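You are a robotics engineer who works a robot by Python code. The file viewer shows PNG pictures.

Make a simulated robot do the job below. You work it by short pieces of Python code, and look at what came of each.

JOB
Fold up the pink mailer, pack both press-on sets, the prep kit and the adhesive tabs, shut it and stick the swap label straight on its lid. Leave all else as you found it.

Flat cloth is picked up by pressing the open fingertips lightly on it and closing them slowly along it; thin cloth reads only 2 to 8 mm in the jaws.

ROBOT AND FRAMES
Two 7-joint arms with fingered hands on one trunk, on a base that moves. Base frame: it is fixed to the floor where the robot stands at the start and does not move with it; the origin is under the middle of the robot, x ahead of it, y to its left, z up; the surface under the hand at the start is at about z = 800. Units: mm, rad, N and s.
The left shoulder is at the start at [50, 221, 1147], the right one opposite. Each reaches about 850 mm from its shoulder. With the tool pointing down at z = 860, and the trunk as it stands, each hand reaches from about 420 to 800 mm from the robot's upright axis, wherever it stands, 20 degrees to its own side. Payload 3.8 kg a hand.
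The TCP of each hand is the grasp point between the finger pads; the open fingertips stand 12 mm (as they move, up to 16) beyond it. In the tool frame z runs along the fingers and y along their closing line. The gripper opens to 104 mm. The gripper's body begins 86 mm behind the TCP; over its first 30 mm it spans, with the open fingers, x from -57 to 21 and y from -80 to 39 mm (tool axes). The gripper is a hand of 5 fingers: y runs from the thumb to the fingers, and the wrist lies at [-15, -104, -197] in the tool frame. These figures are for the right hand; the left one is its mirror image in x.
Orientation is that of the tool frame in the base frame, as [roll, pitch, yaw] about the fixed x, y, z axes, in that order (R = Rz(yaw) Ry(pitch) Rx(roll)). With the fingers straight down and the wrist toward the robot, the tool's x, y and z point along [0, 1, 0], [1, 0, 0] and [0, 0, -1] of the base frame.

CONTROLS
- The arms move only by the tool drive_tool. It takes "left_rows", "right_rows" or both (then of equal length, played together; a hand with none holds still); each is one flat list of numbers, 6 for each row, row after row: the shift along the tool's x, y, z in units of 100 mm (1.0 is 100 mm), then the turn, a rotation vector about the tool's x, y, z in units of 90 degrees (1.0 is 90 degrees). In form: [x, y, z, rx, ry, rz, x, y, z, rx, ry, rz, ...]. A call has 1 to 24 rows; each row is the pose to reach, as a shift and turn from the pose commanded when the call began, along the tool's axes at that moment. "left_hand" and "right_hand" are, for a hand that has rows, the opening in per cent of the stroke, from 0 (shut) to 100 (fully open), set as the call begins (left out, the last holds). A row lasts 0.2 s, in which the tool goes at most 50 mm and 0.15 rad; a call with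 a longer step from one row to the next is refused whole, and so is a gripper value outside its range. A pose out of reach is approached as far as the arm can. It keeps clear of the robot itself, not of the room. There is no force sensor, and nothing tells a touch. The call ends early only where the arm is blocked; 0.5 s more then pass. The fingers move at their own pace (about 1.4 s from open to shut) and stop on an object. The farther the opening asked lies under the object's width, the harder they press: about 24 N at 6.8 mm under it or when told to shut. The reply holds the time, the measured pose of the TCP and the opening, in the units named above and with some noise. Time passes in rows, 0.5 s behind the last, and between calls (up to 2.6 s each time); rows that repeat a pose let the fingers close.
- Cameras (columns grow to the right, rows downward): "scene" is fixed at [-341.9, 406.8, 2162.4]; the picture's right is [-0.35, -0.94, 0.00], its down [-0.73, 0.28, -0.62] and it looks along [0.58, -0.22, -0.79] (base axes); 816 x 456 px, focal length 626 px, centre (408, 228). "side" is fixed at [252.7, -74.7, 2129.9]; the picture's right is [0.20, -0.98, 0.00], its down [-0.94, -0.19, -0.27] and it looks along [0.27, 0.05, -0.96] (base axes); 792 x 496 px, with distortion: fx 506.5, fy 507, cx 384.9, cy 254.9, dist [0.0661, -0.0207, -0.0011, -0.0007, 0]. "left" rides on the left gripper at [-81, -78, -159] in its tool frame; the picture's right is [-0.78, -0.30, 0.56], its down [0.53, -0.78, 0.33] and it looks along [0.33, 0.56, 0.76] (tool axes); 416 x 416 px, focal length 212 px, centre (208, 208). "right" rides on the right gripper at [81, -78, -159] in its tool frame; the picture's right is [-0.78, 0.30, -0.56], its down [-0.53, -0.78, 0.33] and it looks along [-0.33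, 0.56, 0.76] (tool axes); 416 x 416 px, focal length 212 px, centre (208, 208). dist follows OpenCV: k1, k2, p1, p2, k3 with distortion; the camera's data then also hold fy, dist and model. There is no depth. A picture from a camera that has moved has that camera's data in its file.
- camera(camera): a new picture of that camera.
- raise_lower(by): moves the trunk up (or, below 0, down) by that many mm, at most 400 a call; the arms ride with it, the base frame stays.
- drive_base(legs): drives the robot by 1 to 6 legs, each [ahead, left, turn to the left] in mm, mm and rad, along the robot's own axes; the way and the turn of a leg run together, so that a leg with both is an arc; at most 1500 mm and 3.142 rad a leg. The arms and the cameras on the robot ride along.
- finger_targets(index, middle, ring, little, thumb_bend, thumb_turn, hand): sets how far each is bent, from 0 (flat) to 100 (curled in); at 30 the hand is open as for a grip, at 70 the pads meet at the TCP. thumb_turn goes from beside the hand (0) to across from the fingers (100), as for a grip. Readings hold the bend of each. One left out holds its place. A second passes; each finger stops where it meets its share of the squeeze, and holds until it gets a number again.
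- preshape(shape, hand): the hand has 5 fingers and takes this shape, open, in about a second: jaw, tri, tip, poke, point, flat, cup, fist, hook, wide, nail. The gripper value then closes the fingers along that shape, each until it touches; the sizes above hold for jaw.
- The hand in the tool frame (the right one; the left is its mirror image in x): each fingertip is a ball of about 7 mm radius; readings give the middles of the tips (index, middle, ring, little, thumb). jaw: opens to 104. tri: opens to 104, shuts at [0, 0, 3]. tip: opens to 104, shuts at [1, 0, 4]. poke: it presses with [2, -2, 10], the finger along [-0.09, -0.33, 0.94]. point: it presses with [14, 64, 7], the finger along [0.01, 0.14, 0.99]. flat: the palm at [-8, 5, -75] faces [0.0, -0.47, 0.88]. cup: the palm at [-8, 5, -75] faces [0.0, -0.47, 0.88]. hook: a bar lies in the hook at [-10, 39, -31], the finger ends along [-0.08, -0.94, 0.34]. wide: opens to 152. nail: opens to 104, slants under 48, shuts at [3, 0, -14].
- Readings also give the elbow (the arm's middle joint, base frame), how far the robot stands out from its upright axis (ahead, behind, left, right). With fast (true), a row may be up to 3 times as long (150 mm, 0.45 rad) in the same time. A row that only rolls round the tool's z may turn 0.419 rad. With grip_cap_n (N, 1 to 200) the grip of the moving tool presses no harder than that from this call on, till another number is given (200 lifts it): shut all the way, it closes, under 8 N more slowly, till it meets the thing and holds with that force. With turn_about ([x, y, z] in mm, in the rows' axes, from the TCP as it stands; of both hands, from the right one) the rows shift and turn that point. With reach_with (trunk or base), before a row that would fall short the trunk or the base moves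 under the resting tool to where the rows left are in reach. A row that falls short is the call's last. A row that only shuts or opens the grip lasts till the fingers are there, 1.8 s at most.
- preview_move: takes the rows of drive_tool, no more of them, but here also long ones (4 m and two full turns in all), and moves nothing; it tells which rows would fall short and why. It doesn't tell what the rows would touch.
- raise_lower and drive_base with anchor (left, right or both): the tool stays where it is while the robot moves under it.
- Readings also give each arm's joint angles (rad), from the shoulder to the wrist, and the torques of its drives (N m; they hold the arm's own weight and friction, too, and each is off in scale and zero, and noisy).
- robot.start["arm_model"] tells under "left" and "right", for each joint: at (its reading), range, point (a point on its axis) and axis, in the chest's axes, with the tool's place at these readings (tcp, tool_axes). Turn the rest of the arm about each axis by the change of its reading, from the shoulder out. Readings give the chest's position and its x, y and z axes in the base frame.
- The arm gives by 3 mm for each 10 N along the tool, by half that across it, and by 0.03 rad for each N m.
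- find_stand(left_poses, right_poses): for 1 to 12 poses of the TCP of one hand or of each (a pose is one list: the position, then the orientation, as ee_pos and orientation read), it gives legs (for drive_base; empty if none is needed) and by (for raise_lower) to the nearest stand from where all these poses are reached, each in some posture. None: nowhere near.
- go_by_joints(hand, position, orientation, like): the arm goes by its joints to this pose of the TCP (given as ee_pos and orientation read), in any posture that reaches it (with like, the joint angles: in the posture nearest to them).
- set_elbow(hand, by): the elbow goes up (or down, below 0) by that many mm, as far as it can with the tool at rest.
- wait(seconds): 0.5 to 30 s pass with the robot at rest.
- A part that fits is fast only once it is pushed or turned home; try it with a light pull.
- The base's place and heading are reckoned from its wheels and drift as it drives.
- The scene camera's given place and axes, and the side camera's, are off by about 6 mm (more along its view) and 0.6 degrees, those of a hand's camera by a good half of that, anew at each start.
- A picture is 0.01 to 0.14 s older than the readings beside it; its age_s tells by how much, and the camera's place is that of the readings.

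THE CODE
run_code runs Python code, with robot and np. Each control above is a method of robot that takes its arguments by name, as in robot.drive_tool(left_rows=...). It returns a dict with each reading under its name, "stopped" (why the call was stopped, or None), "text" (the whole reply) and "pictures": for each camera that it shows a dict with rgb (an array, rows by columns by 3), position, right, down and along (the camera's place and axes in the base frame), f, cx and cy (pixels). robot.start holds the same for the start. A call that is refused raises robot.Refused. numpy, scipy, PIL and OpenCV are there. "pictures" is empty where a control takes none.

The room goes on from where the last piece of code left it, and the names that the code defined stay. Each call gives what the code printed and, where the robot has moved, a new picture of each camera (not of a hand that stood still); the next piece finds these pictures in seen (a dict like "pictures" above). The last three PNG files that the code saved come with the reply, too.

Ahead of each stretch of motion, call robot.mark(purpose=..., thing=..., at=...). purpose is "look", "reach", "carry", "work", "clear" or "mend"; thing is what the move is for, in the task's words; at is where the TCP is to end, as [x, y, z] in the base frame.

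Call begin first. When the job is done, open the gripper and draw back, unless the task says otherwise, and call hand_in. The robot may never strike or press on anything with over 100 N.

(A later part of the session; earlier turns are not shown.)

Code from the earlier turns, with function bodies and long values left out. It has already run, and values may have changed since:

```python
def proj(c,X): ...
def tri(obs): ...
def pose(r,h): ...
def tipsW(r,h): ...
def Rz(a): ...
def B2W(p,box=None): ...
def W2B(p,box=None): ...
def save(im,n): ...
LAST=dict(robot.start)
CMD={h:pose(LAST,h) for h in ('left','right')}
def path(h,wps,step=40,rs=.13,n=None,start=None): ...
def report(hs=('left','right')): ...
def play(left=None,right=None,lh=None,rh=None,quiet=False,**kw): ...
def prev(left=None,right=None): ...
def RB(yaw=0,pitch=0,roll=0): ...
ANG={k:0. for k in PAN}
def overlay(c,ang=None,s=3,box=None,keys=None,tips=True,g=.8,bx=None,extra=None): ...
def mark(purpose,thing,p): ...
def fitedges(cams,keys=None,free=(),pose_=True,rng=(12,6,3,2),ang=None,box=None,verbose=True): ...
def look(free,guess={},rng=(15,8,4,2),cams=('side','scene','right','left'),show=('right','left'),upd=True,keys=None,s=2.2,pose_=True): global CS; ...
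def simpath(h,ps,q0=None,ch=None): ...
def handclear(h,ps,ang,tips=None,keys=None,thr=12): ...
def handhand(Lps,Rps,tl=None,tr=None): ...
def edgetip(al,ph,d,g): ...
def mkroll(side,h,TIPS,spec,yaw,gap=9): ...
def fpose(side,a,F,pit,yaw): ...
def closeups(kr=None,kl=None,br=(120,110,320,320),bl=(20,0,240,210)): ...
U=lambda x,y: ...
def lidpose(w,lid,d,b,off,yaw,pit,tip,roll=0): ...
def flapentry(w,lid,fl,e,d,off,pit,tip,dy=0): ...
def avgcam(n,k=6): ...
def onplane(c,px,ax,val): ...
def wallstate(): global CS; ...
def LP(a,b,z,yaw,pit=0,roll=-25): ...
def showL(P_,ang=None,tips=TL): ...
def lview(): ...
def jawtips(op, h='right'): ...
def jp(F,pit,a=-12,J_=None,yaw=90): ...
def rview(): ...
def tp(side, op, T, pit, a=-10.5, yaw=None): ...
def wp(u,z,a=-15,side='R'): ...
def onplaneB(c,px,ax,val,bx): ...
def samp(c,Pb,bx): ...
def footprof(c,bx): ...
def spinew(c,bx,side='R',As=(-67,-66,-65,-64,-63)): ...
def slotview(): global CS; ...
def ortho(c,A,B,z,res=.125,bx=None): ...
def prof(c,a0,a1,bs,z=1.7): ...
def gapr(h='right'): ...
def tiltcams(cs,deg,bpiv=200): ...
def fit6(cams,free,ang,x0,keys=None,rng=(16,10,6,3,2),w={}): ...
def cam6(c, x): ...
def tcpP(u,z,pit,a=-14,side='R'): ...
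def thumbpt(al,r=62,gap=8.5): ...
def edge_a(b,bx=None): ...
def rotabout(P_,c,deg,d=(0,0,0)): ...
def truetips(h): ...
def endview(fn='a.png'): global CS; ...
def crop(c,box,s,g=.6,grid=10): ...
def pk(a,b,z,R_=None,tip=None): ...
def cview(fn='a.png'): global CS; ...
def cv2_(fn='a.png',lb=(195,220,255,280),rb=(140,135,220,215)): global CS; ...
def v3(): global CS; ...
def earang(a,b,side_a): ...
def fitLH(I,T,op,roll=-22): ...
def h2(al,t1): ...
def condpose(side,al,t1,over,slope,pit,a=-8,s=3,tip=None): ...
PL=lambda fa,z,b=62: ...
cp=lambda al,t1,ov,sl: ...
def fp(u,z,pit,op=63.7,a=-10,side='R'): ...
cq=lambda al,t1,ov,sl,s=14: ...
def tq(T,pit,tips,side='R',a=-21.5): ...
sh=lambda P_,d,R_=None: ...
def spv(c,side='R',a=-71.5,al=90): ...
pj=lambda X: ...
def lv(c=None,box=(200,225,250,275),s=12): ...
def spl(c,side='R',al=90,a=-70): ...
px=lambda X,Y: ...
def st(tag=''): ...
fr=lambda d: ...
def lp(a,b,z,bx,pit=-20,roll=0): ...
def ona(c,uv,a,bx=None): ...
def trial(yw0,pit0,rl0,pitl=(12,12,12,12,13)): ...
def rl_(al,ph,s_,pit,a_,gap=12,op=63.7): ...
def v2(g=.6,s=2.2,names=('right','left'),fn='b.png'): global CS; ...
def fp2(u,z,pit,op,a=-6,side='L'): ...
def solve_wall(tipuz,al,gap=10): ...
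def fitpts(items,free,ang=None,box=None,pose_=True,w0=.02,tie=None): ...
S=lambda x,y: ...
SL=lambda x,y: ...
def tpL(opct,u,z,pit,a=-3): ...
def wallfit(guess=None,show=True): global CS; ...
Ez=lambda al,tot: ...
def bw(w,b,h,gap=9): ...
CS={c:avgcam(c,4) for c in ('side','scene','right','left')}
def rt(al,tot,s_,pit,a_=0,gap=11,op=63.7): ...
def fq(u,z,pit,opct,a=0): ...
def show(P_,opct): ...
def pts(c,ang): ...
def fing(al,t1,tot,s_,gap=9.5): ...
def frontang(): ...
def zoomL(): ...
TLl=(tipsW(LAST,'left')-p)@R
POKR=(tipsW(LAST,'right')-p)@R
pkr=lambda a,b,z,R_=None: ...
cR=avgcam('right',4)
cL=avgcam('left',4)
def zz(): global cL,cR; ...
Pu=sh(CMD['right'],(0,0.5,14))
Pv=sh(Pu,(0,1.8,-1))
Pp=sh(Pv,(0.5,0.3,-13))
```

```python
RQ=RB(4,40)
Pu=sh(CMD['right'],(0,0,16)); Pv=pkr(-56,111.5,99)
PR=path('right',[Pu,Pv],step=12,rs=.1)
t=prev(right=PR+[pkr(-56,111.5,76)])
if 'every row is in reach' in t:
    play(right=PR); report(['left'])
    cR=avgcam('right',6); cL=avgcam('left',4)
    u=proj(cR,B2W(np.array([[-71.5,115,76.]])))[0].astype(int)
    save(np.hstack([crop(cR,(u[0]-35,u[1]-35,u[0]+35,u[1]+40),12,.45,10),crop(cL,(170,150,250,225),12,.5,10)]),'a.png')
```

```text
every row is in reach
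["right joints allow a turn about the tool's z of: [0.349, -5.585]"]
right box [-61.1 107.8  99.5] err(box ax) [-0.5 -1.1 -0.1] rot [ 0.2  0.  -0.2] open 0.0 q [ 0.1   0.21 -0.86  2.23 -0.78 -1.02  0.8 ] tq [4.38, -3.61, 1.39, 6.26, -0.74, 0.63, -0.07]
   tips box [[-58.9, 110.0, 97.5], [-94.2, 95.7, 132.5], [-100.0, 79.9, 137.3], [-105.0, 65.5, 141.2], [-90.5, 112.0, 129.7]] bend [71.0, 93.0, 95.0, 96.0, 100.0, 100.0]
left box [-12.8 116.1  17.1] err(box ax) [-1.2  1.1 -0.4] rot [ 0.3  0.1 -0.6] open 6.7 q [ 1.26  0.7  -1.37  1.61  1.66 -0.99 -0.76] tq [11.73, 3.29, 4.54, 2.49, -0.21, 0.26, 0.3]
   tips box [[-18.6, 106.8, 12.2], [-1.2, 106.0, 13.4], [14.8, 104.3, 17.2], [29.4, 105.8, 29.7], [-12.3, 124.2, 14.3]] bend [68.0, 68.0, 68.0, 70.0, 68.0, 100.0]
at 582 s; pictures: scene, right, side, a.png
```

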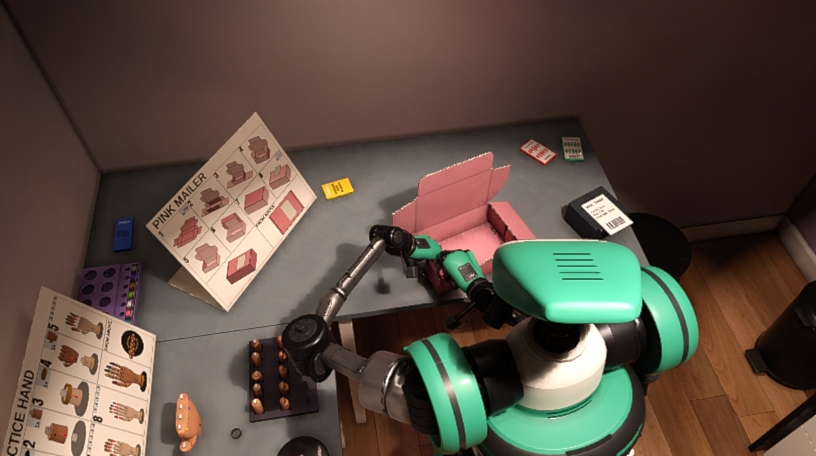

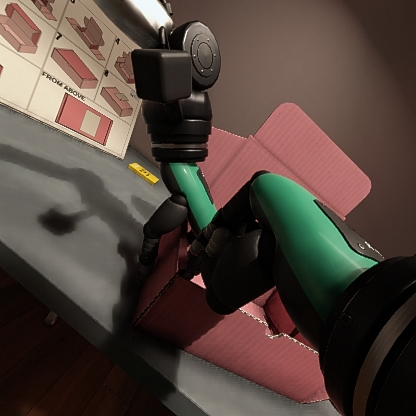

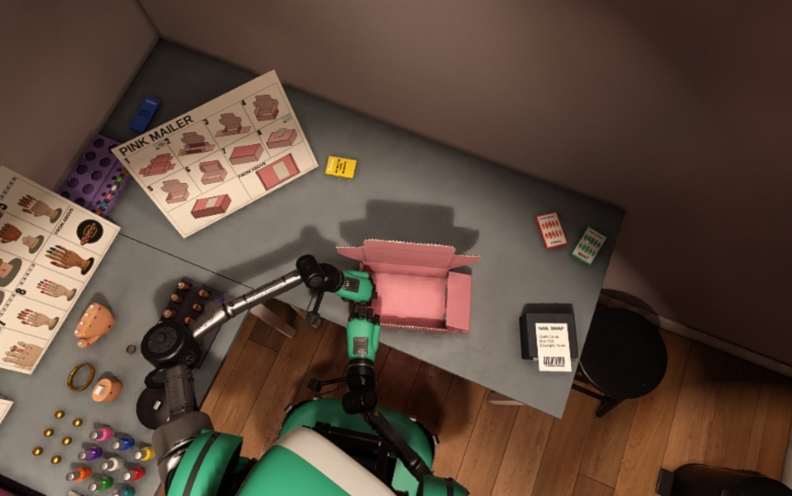

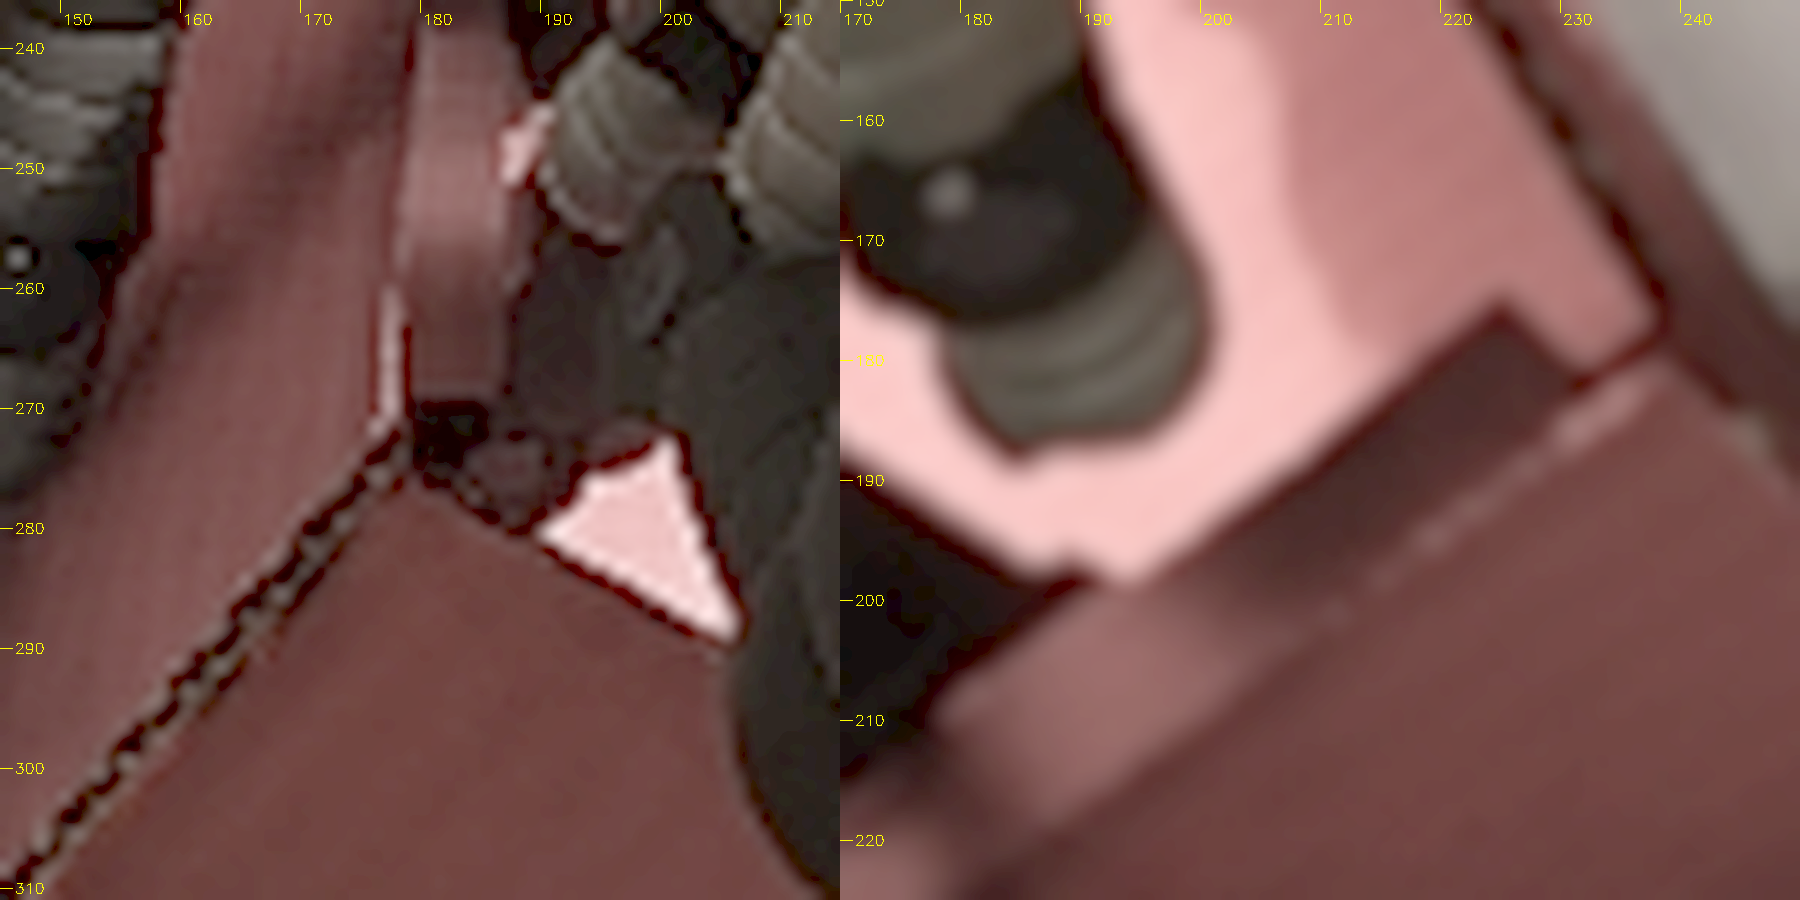

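```python
for n,a,b in [('tip',(197.5,247.5),(190,177)),('spine inner',(186.5,269),(225,175.5)),('spine outer',(179,269.3),(231.5,182.5)),('outer top',(177.3,271.5),(238,180.5))]:
    X,e=tri([(cR,a),(cL,b)]); print(n,W2B(X).round(1),e)
print(W2B(tipsW(LAST,'right')[0]).round(1))
```

```text
tip [-54.4 111.1  95.5] [array([-0.8,  0.2]), array([-0.9, -1. ])]
spine inner [-69.  111.8  79.1] [array([-1.2,  0.2]), array([-1.1, -1.2])]
spine outer [-69.7 117.1  75.9] [array([-0.8,  0.1]), array([-0.7, -0.8])]
outer top [-73.7 118.6  75.6] [array([-0.9,  0.1]), array([-0.8, -0.9])]
[-58.9 110.   97.5]
at 582 s; pictures: none, as the robot has not moved
```

```python
P0=sh(CMD['right'],(0,1.5,-9)); P1=sh(P0,(1.5,0,-13))
mark('work','spine of the left wall',P1)
play(right=path('right',[P0],n=2)+path('right',[P1],start=P0,step=4.5)); report(['left'])
def zz():
    global cR,cL
    cR=avgcam('right',5); cL=avgcam('left',4)
    save(np.hstack([crop(cR,(155,220,225,295),12,.45,10),crop(cL,(170,150,250,225),12,.5,10)]),'a.png')
zz()
```

```text
["right joints allow a turn about the tool's z of: [0.349, -5.585]"]
right box [-60.8 110.9  85.9] err(box ax) [-1.6  0.6  8.3] rot [ 0.6 -0.7  0.1] open 0.0 q [ 0.08  0.22 -0.86  2.2  -0.83 -0.96  0.86] tq [0.16, 1.54, 2.35, -0.6, 0.86, -1.64, -0.36]
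   tips box [[-56.0, 113.4, 85.2], [-94.2, 98.5, 118.4], [-99.9, 82.6, 123.0], [-104.9, 68.2, 126.8], [-90.6, 114.9, 115.8]] bend [69.0, 93.0, 95.0, 96.0, 100.0, 100.0]
left box [-13.7 115.5  16.6] err(box ax) [-2.2  0.5 -0.9] rot [ 0.3  0.  -0.6] open 7.1 q [ 1.26  0.7  -1.37  1.61  1.66 -0.99 -0.76] tq [12.69, 2.96, 3.78, 3.27, 0.09, -0.1, 0.45]
   tips box [[-18.8, 106.1, 12.9], [-2.1, 105.4, 13.0], [13.8, 103.7, 16.8], [28.8, 105.1, 28.8], [-13.3, 123.6, 13.8]] bend [68.0, 68.0, 69.0, 70.0, 68.0, 100.0]
at 583 s; pictures: scene, right, side, a.png
```

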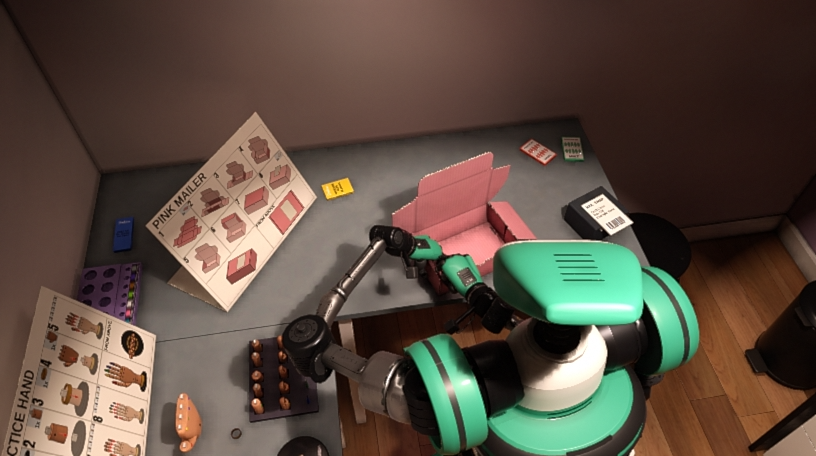

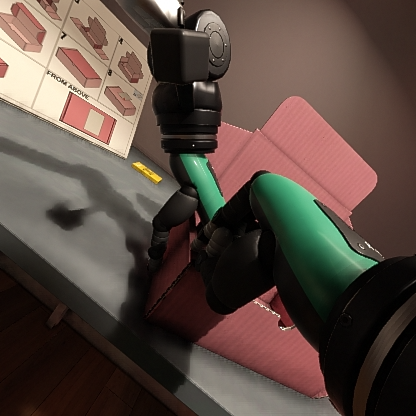

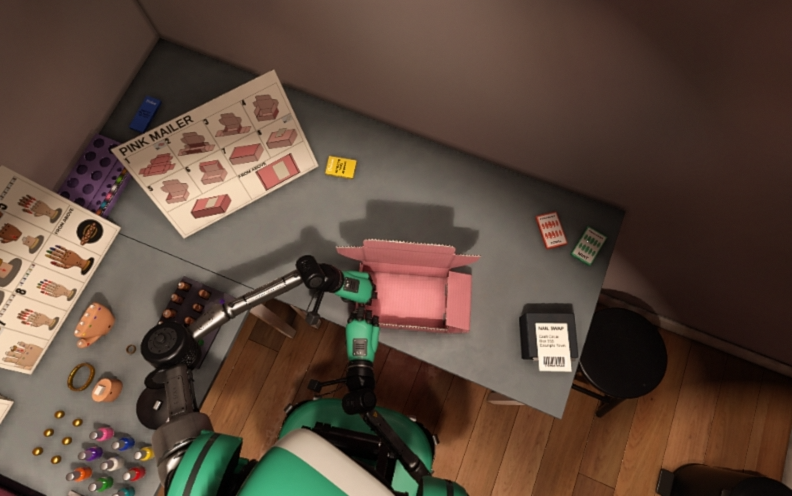

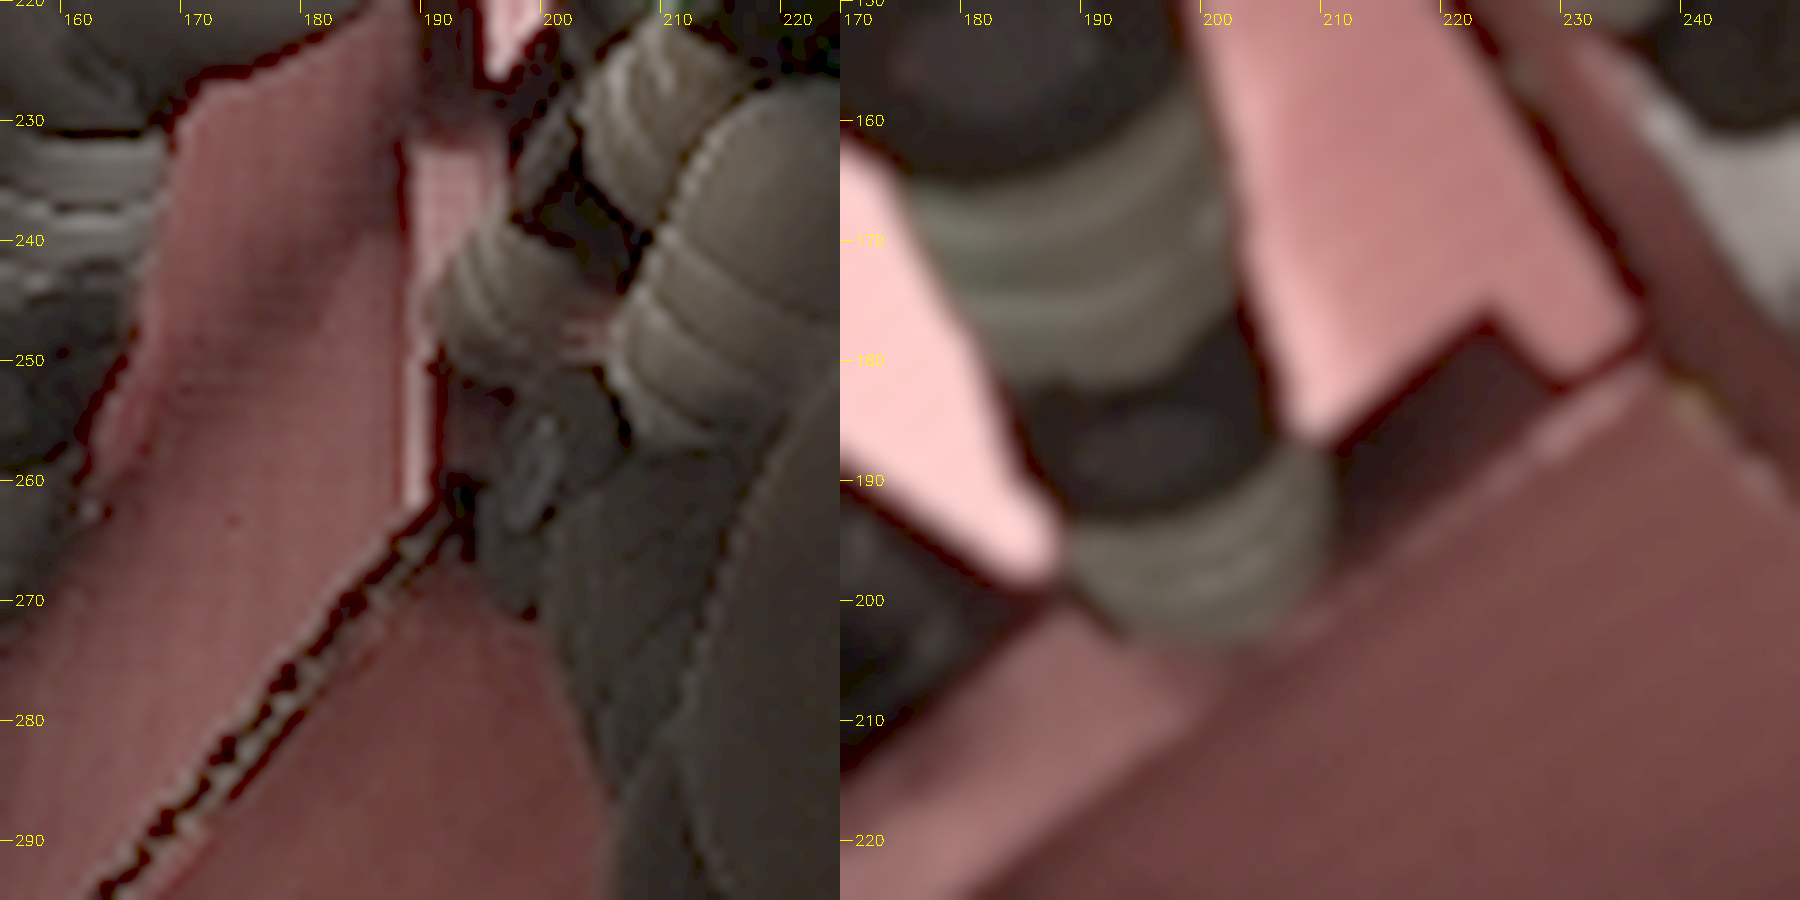

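```python
play(left=[CMD['left']]*2,lh=4.6); report(['right']); zz()
```

```text
["left joints allow a turn about the tool's z of: [2.443, -1.222]"]
left box [-13.7 115.1  16.5] err(box ax) [-2.1  0.1 -1. ] rot [ 0.2 -0.  -0.4] open 7.8 q [ 1.26  0.7  -1.37  1.61  1.66 -0.99 -0.76] tq [12.53, 3.2, 3.95, 2.78, -0.1, -0.03, 0.34]
   tips box [[-19.7, 104.3, 12.5], [-2.1, 104.0, 12.8], [13.9, 103.3, 16.7], [29.1, 103.7, 27.8], [-12.8, 125.1, 15.1]] bend [67.0, 67.0, 68.0, 69.0, 67.0, 100.0]
right box [-58.3 111.9  86.1] err(box ax) [0.9 1.5 8.5] rot [ 0.7 -0.9 -0. ] open 0.0 q [ 0.09  0.22 -0.86  2.2  -0.83 -0.96  0.86] tq [-0.94, 1.02, 1.69, -0.7, 1.03, -1.85, -0.45]
   tips box [[-55.2, 114.0, 84.8], [-91.8, 99.5, 118.5], [-97.6, 83.6, 123.0], [-102.7, 69.2, 126.8], [-88.2, 115.8, 115.9]] bend [70.0, 93.0, 95.0, 96.0, 100.0, 100.0]
at 584 s; pictures: scene, side, a.png
```

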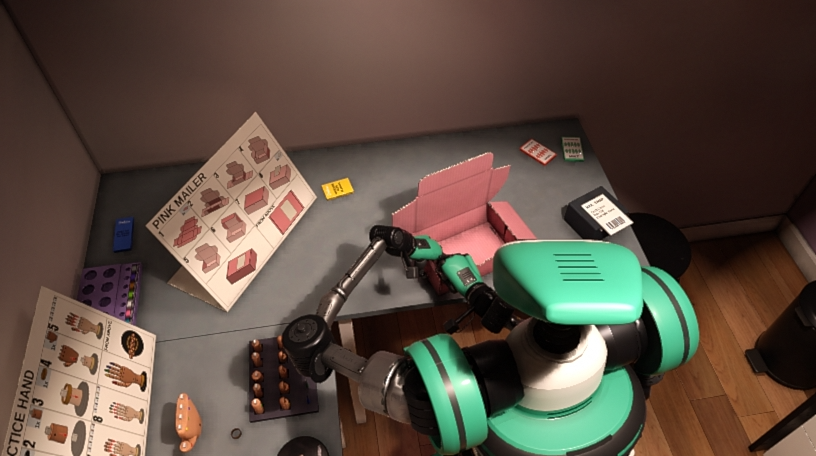

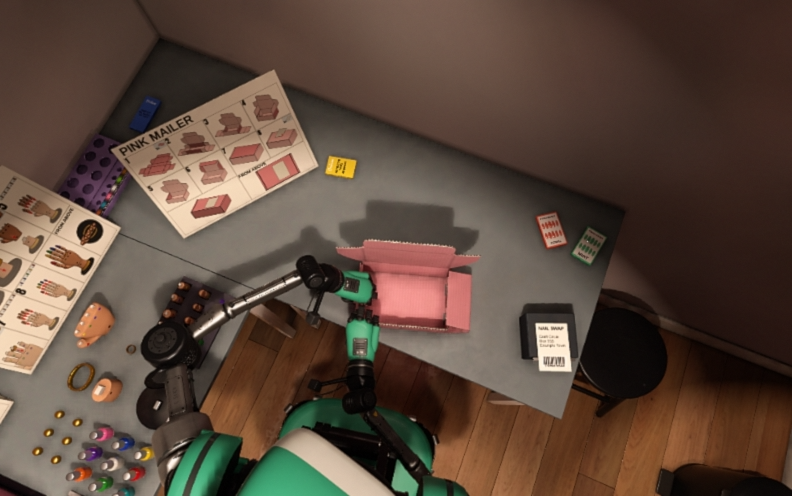

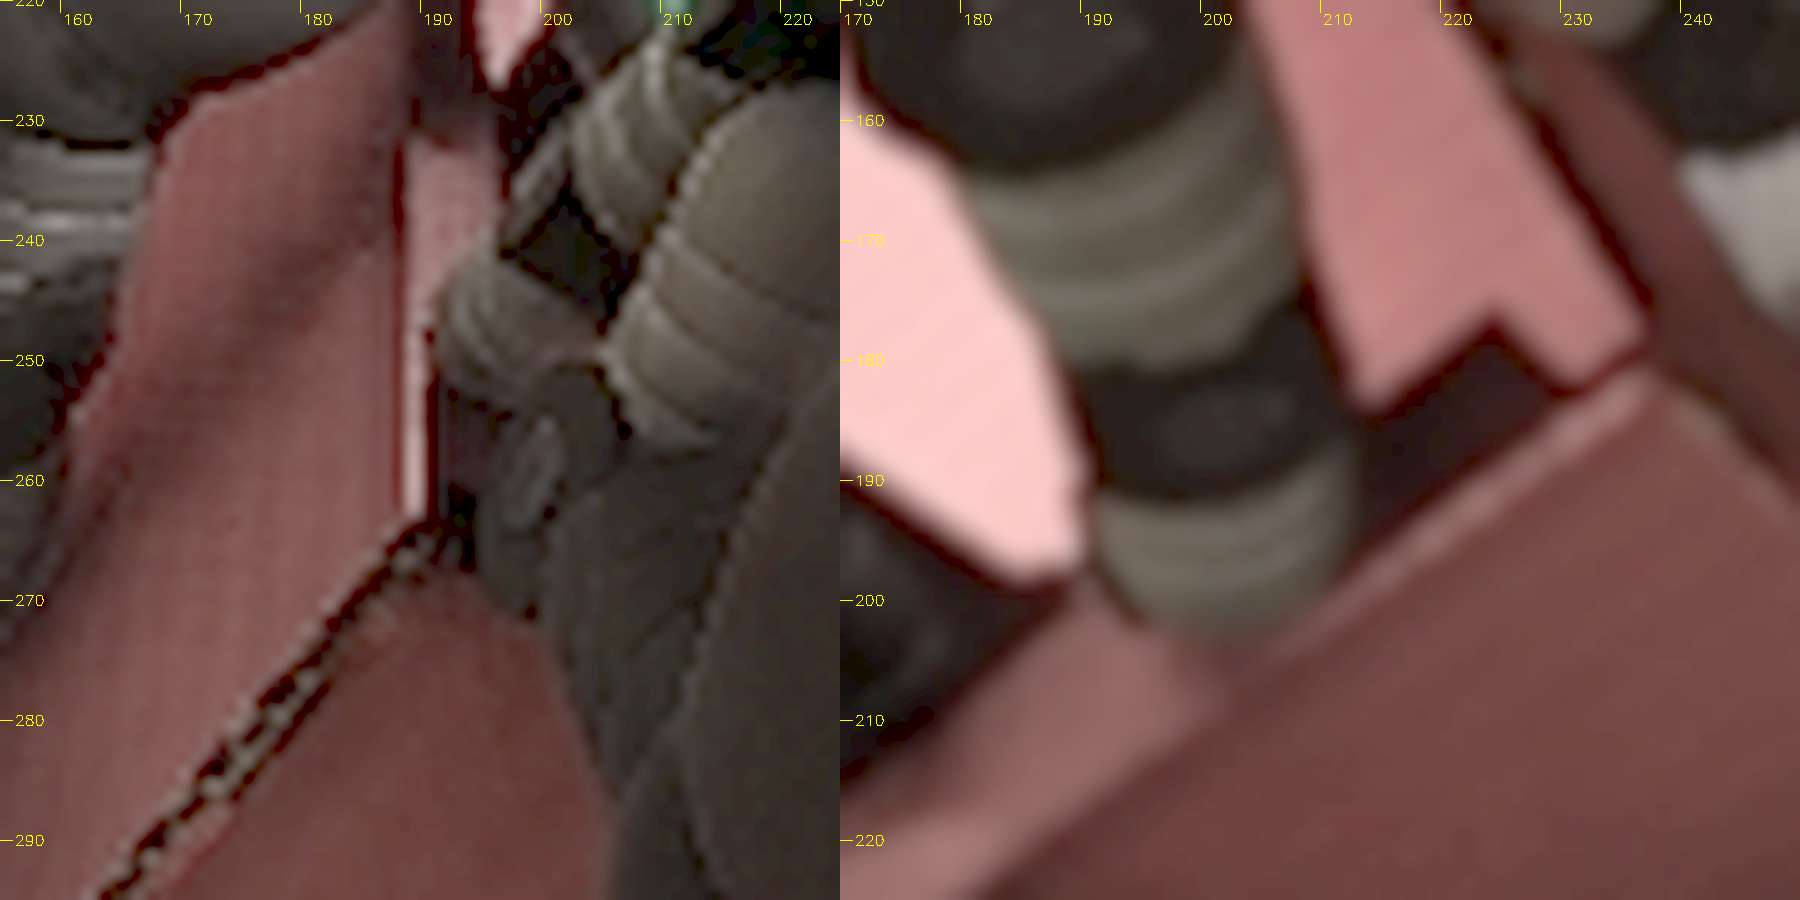

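```python
X0=B2W(np.array([[-69.7,117.1,75.9]]))
for t in (40,30,20,10,0,-10):
    X=B2W(np.array([[-69.7,117.1-6.2*np.cos(np.radians(t)),75.9+6.2*np.sin(np.radians(t))]])); print(t,(proj(cL,X)-proj(cL,X0)).round(1))
print(W2B(cL['position']).round(0),W2B(cR['position']).round(0))
save(np.hstack([crop(cL,(205,160,255,205),20,.45,5),crop(cR,(140,255,215,322),13,.4,10)[:900] if 0 else np.zeros((900,10,3),np.uint8)]),'a.png')
v2()
```

```text
40 [[-6.3 -8.3]]
30 [[-5.9 -8.3]]
20 [[-5.4 -8.1]]
10 [[-4.7 -7.7]]
0 [[-3.9 -7. ]]
-10 [[-3.  -6.1]]
[-91. 196. 175.] [-227.  177.  157.]
at 584 s; pictures: a.png, b.png
```

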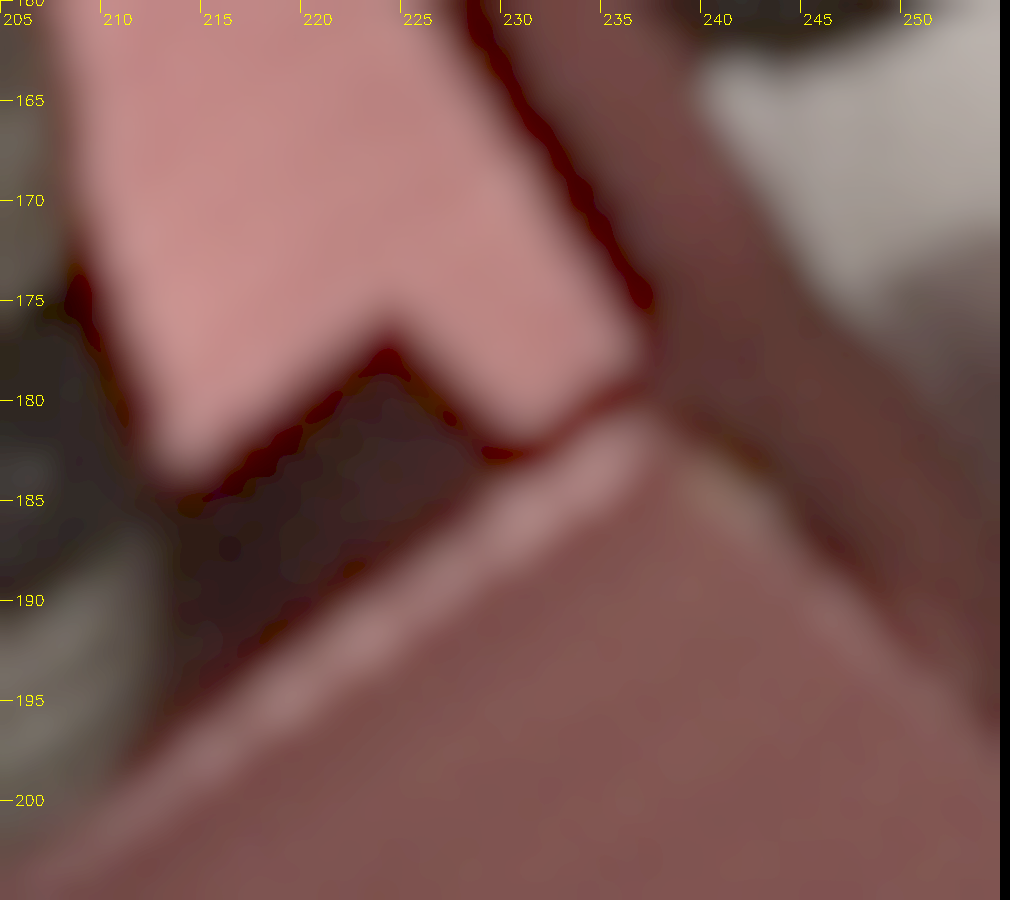

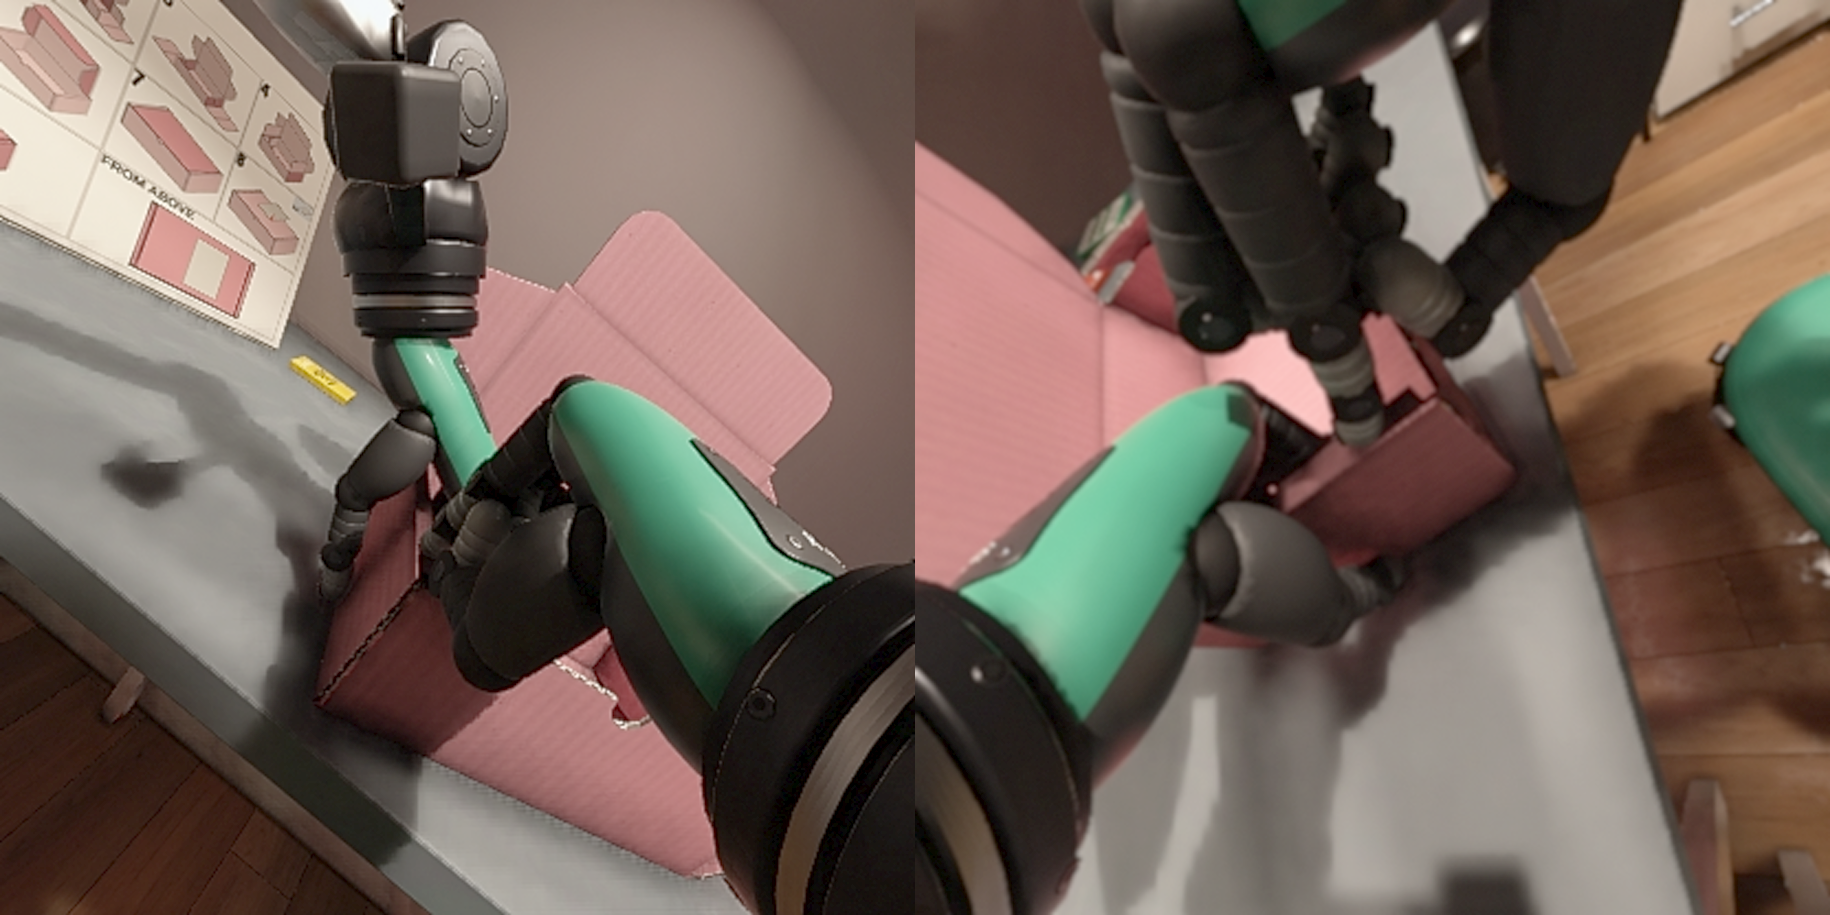

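```python
P1=sh(CMD['right'],(0,-1.5,-1))
play(right=[P1]*3,left=[CMD['left']]*3,lh=17); zz()
Pu=sh(P1,(0,0,9)); Pu2=sh(Pu,(0,0,16))
PV=(B2W([-45,-10,120]),RB(15,8))
PR=path('right',[Pu],step=3)+path('right',[Pu2,pkr(-55,70,125,RB(8,28)),PV],start=Pu,step=30)
for P in PR: print(W2B(P[0]).round(0),handclear('right',P,ANG,POKR,thr=10))
t=prev(right=PR)
mark('clear','left wall of the mailer',PV)
if 'every row is in reach' in t: play(right=PR); report(['left']); v2()
```

```text
["left joints allow a turn about the tool's z of: [2.443, -1.222]", "right joints allow a turn about the tool's z of: [0.349, -5.585]"]
left box [-13.8 115.3  16.6] err(box ax) [-2.2  0.3 -0.9] rot [ 0.1 -0.1 -0.3] open 28.3 q [ 1.26  0.7  -1.37  1.61  1.66 -0.99 -0.76] tq [12.59, 3.55, 4.03, 2.94, 0.0, -0.14, 0.28]
   tips box [[-21.2, 91.9, 12.9], [-3.3, 94.5, 12.5], [13.1, 92.8, 16.6], [27.6, 91.3, 28.8], [-12.7, 136.2, 13.3]] bend [57.0, 60.0, 60.0, 60.0, 59.0, 100.0]
right box [-58.3 111.6  85.9] err(box ax) [0.8 2.7 9.3] rot [ 0.7 -0.9 -0. ] open 0.0 q [ 0.1   0.23 -0.87  2.19 -0.83 -0.97  0.87] tq [-1.62, 2.19, 1.55, -0.73, 0.9, -1.9, -0.4]
   tips box [[-54.4, 113.5, 84.4], [-91.8, 99.2, 118.3], [-97.7, 83.3, 122.8], [-102.7, 68.9, 126.6], [-88.2, 115.5, 115.7]] bend [70.0, 93.0, 95.0, 96.0, 100.0, 100.0]
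[-59. 109.  80.] {'feL': (-0.4, 18), 'outL': (-0.9, 18), 'spL': (-4.9, 18), 'inL': (-4.9, 18)}
[-59. 109.  83.] {'feL': (2.2, 18), 'outL': (1.1, 18), 'spL': (-1.9, 18), 'inL': (-1.9, 18)}
[-59. 109.  86.] {'feL': (5.0, 18), 'outL': (3.6, 18), 'spL': (1.1, 18), 'inL': (1.1, 18)}
[-59. 101. 106.] {}
[-59.  80. 119.] {}
[-58.  59. 126.] {}
[-53.  36. 124.] {}
[-49.  13. 122.] {}
[-45. -10. 120.] {}
every row is in reach
["right joints allow a turn about the tool's z of: [1.222, -3.84]"]
right box [-45.5  -9.9 119.5] err(box ax) [-0.5  0.1 -0.5] rot [-0.1  0.1 -0.2] open 0.0 q [ 0.43  0.31 -0.39  2.27  0.3  -1.6   0.26] tq [8.11, 0.52, 4.1, 5.27, -0.23, 0.81, -0.09]
   tips box [[-48.4, -8.2, 117.2], [-53.7, -22.0, 165.4], [-52.8, -37.7, 173.2], [-52.1, -52.0, 179.8], [-56.2, -6.7, 160.0]] bend [72.0, 93.0, 95.0, 96.0, 100.0, 100.0]
left box [-13.3 115.3  16.1] err(box ax) [-1.7  0.3 -1.4] rot [ 0.1  0.1 -0.4] open 27.5 q [ 1.26  0.7  -1.37  1.61  1.66 -0.99 -0.76] tq [12.74, 2.29, 4.37, 2.6, -0.05, 0.06, 0.19]
   tips box [[-19.9, 95.3, 12.3], [-2.9, 94.5, 12.0], [13.6, 92.7, 16.0], [28.1, 91.1, 28.2], [-12.2, 136.1, 12.8]] bend [60.0, 60.0, 60.0, 60.0, 59.0, 100.0]
at 588 s; pictures: scene, right, left, side, a.png, b.png
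```

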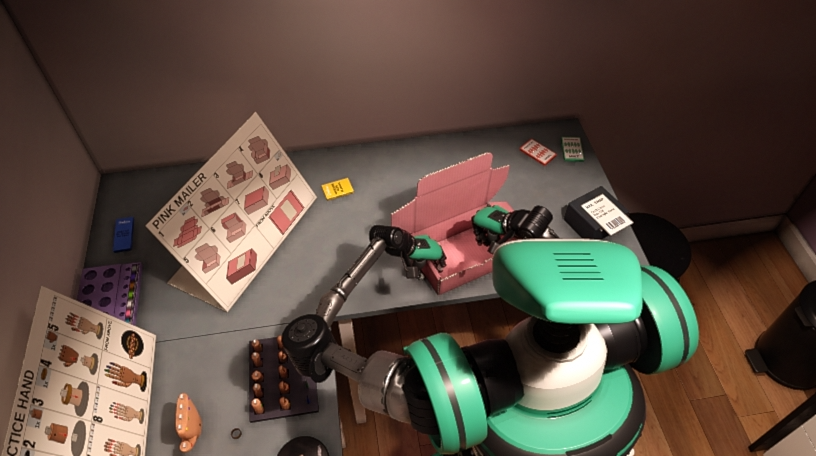

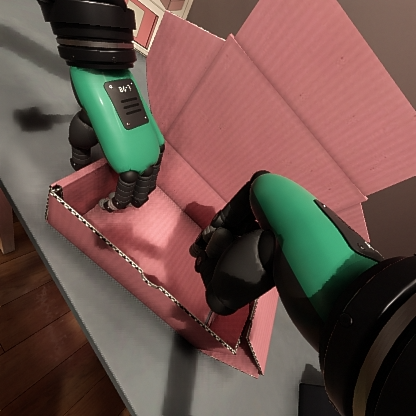

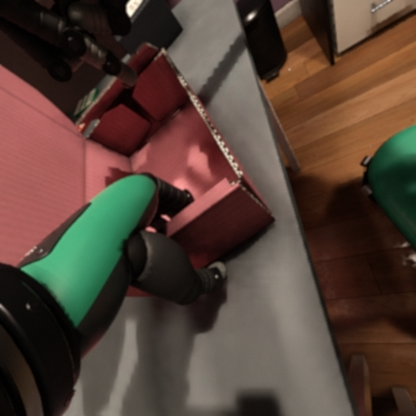

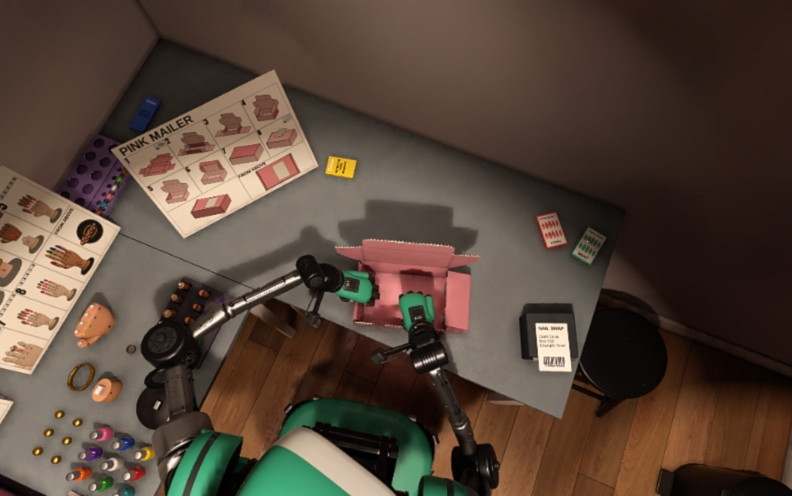

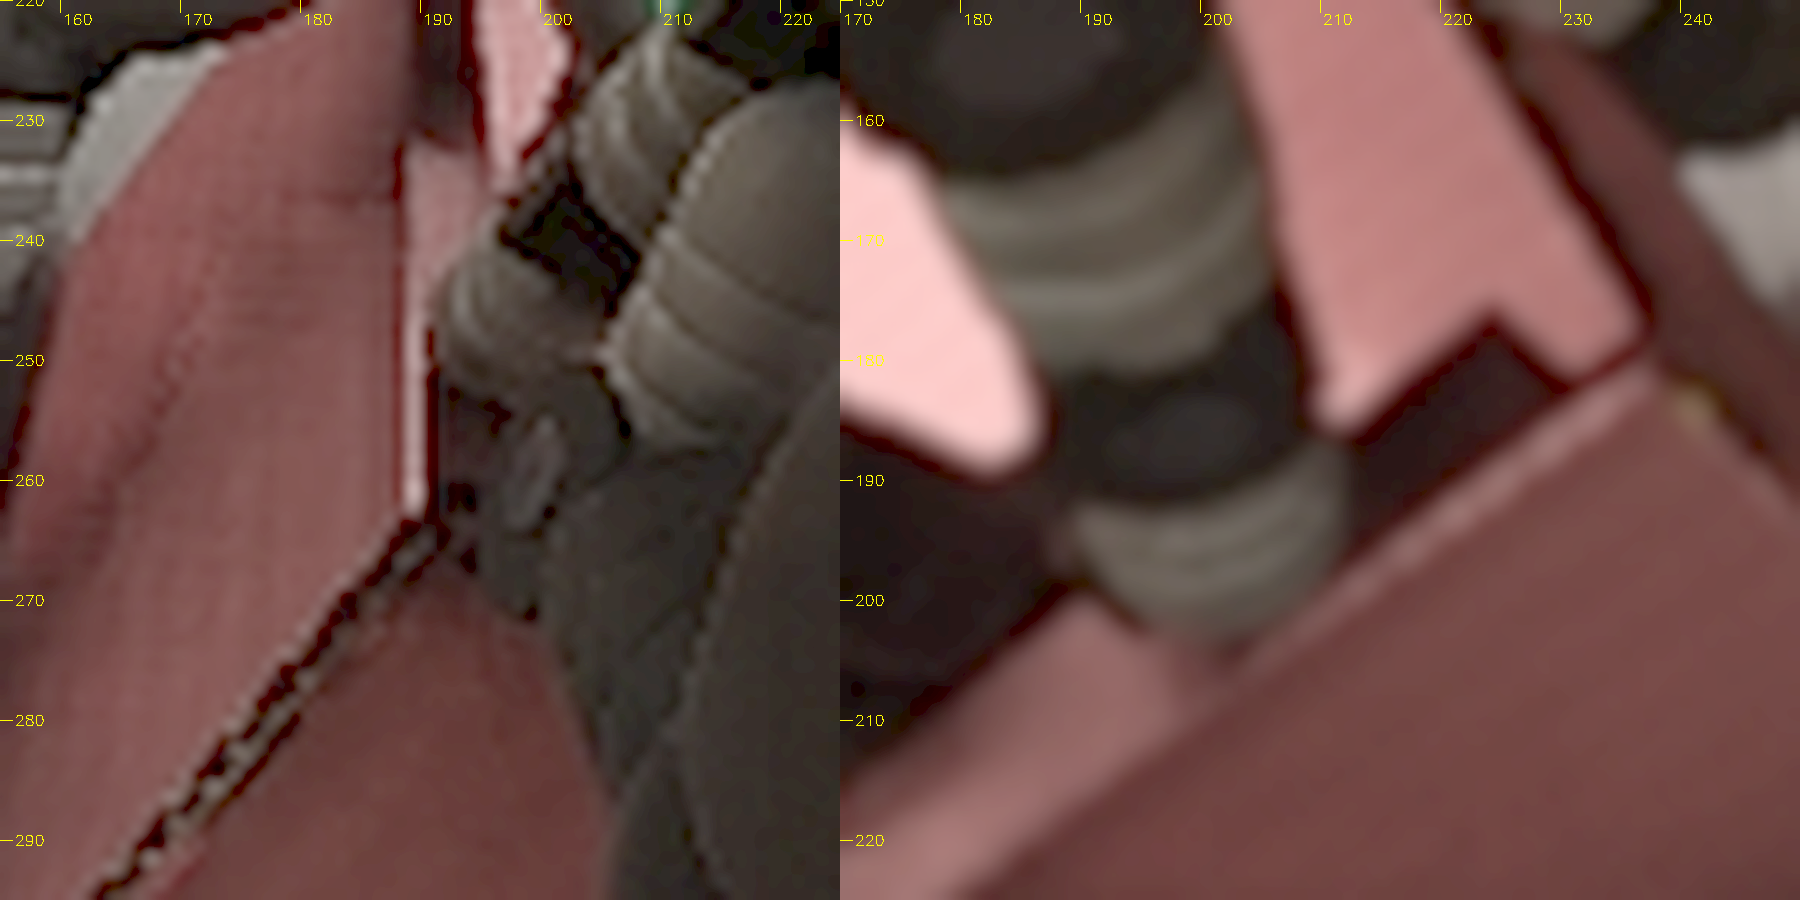

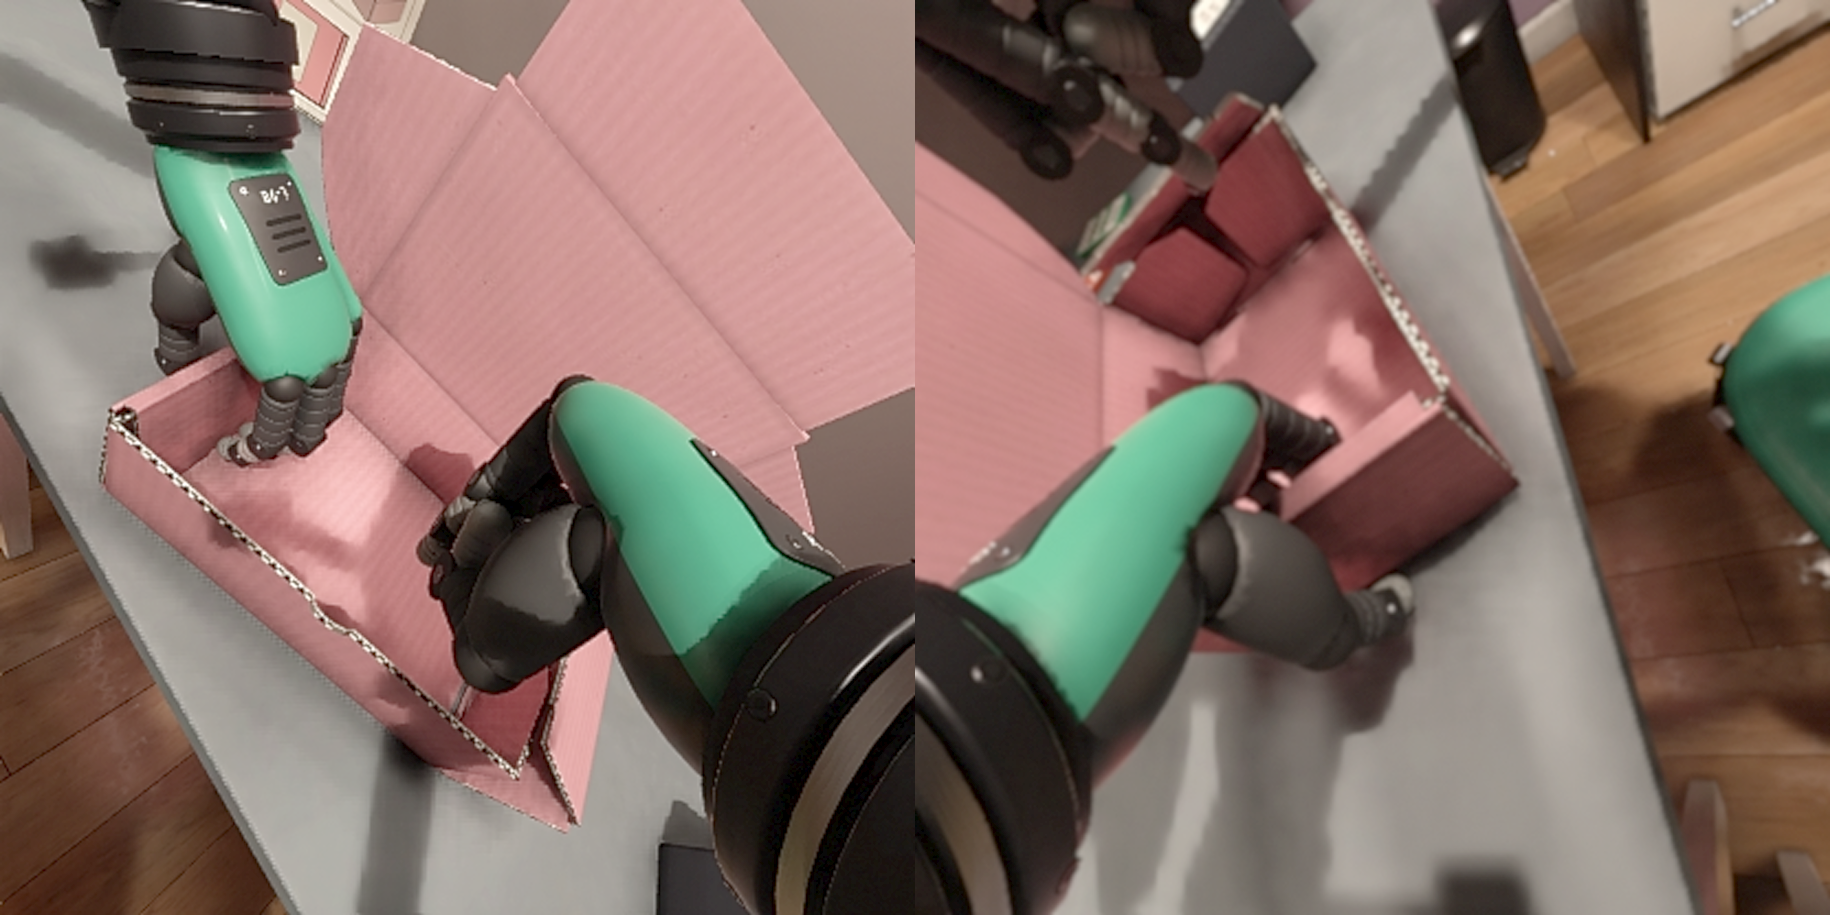

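```python
cR=avgcam('right',6)
nb,na=look(['back','lid','tuck','flL','flR','front','outL','outR','inR','feR','beR'],guess=dict(front=88,outL=90,spL=88,inL=92,back=87),rng=(8,4,2),upd=True,show=None)
sl=[B2W(np.array([[s*26,109.9,1.7],[s*53,109.9,1.7],[s*53,113.9,1.7],[s*26,113.9,1.7]])) for s in (-1,1)]
save(np.hstack([crop(cR,(40,160,130,235),11,.5,10),overlay(cR,s=11,box=(40,160,130,235),keys=['inL','spL','outL'],extra=sl,g=.5)]),'a.png')
```

```text
fit [515.8 -65.7 798. ] 6.52 {'back': np.float64(87.4), 'lid': np.float64(4.7), 'tuck': np.float64(0.9), 'flL': np.float64(-3.8), 'flR': np.float64(-7.8), 'front': np.float64(84.9), 'outL': np.float64(91.7), 'outR': np.float64(44.5), 'inR': np.float64(56.2), 'feR': np.float64(86.6), 'beR': np.float64(77.8)} n [144, 151, 128, 115] med 0.39
at 588 s; pictures: a.png
```

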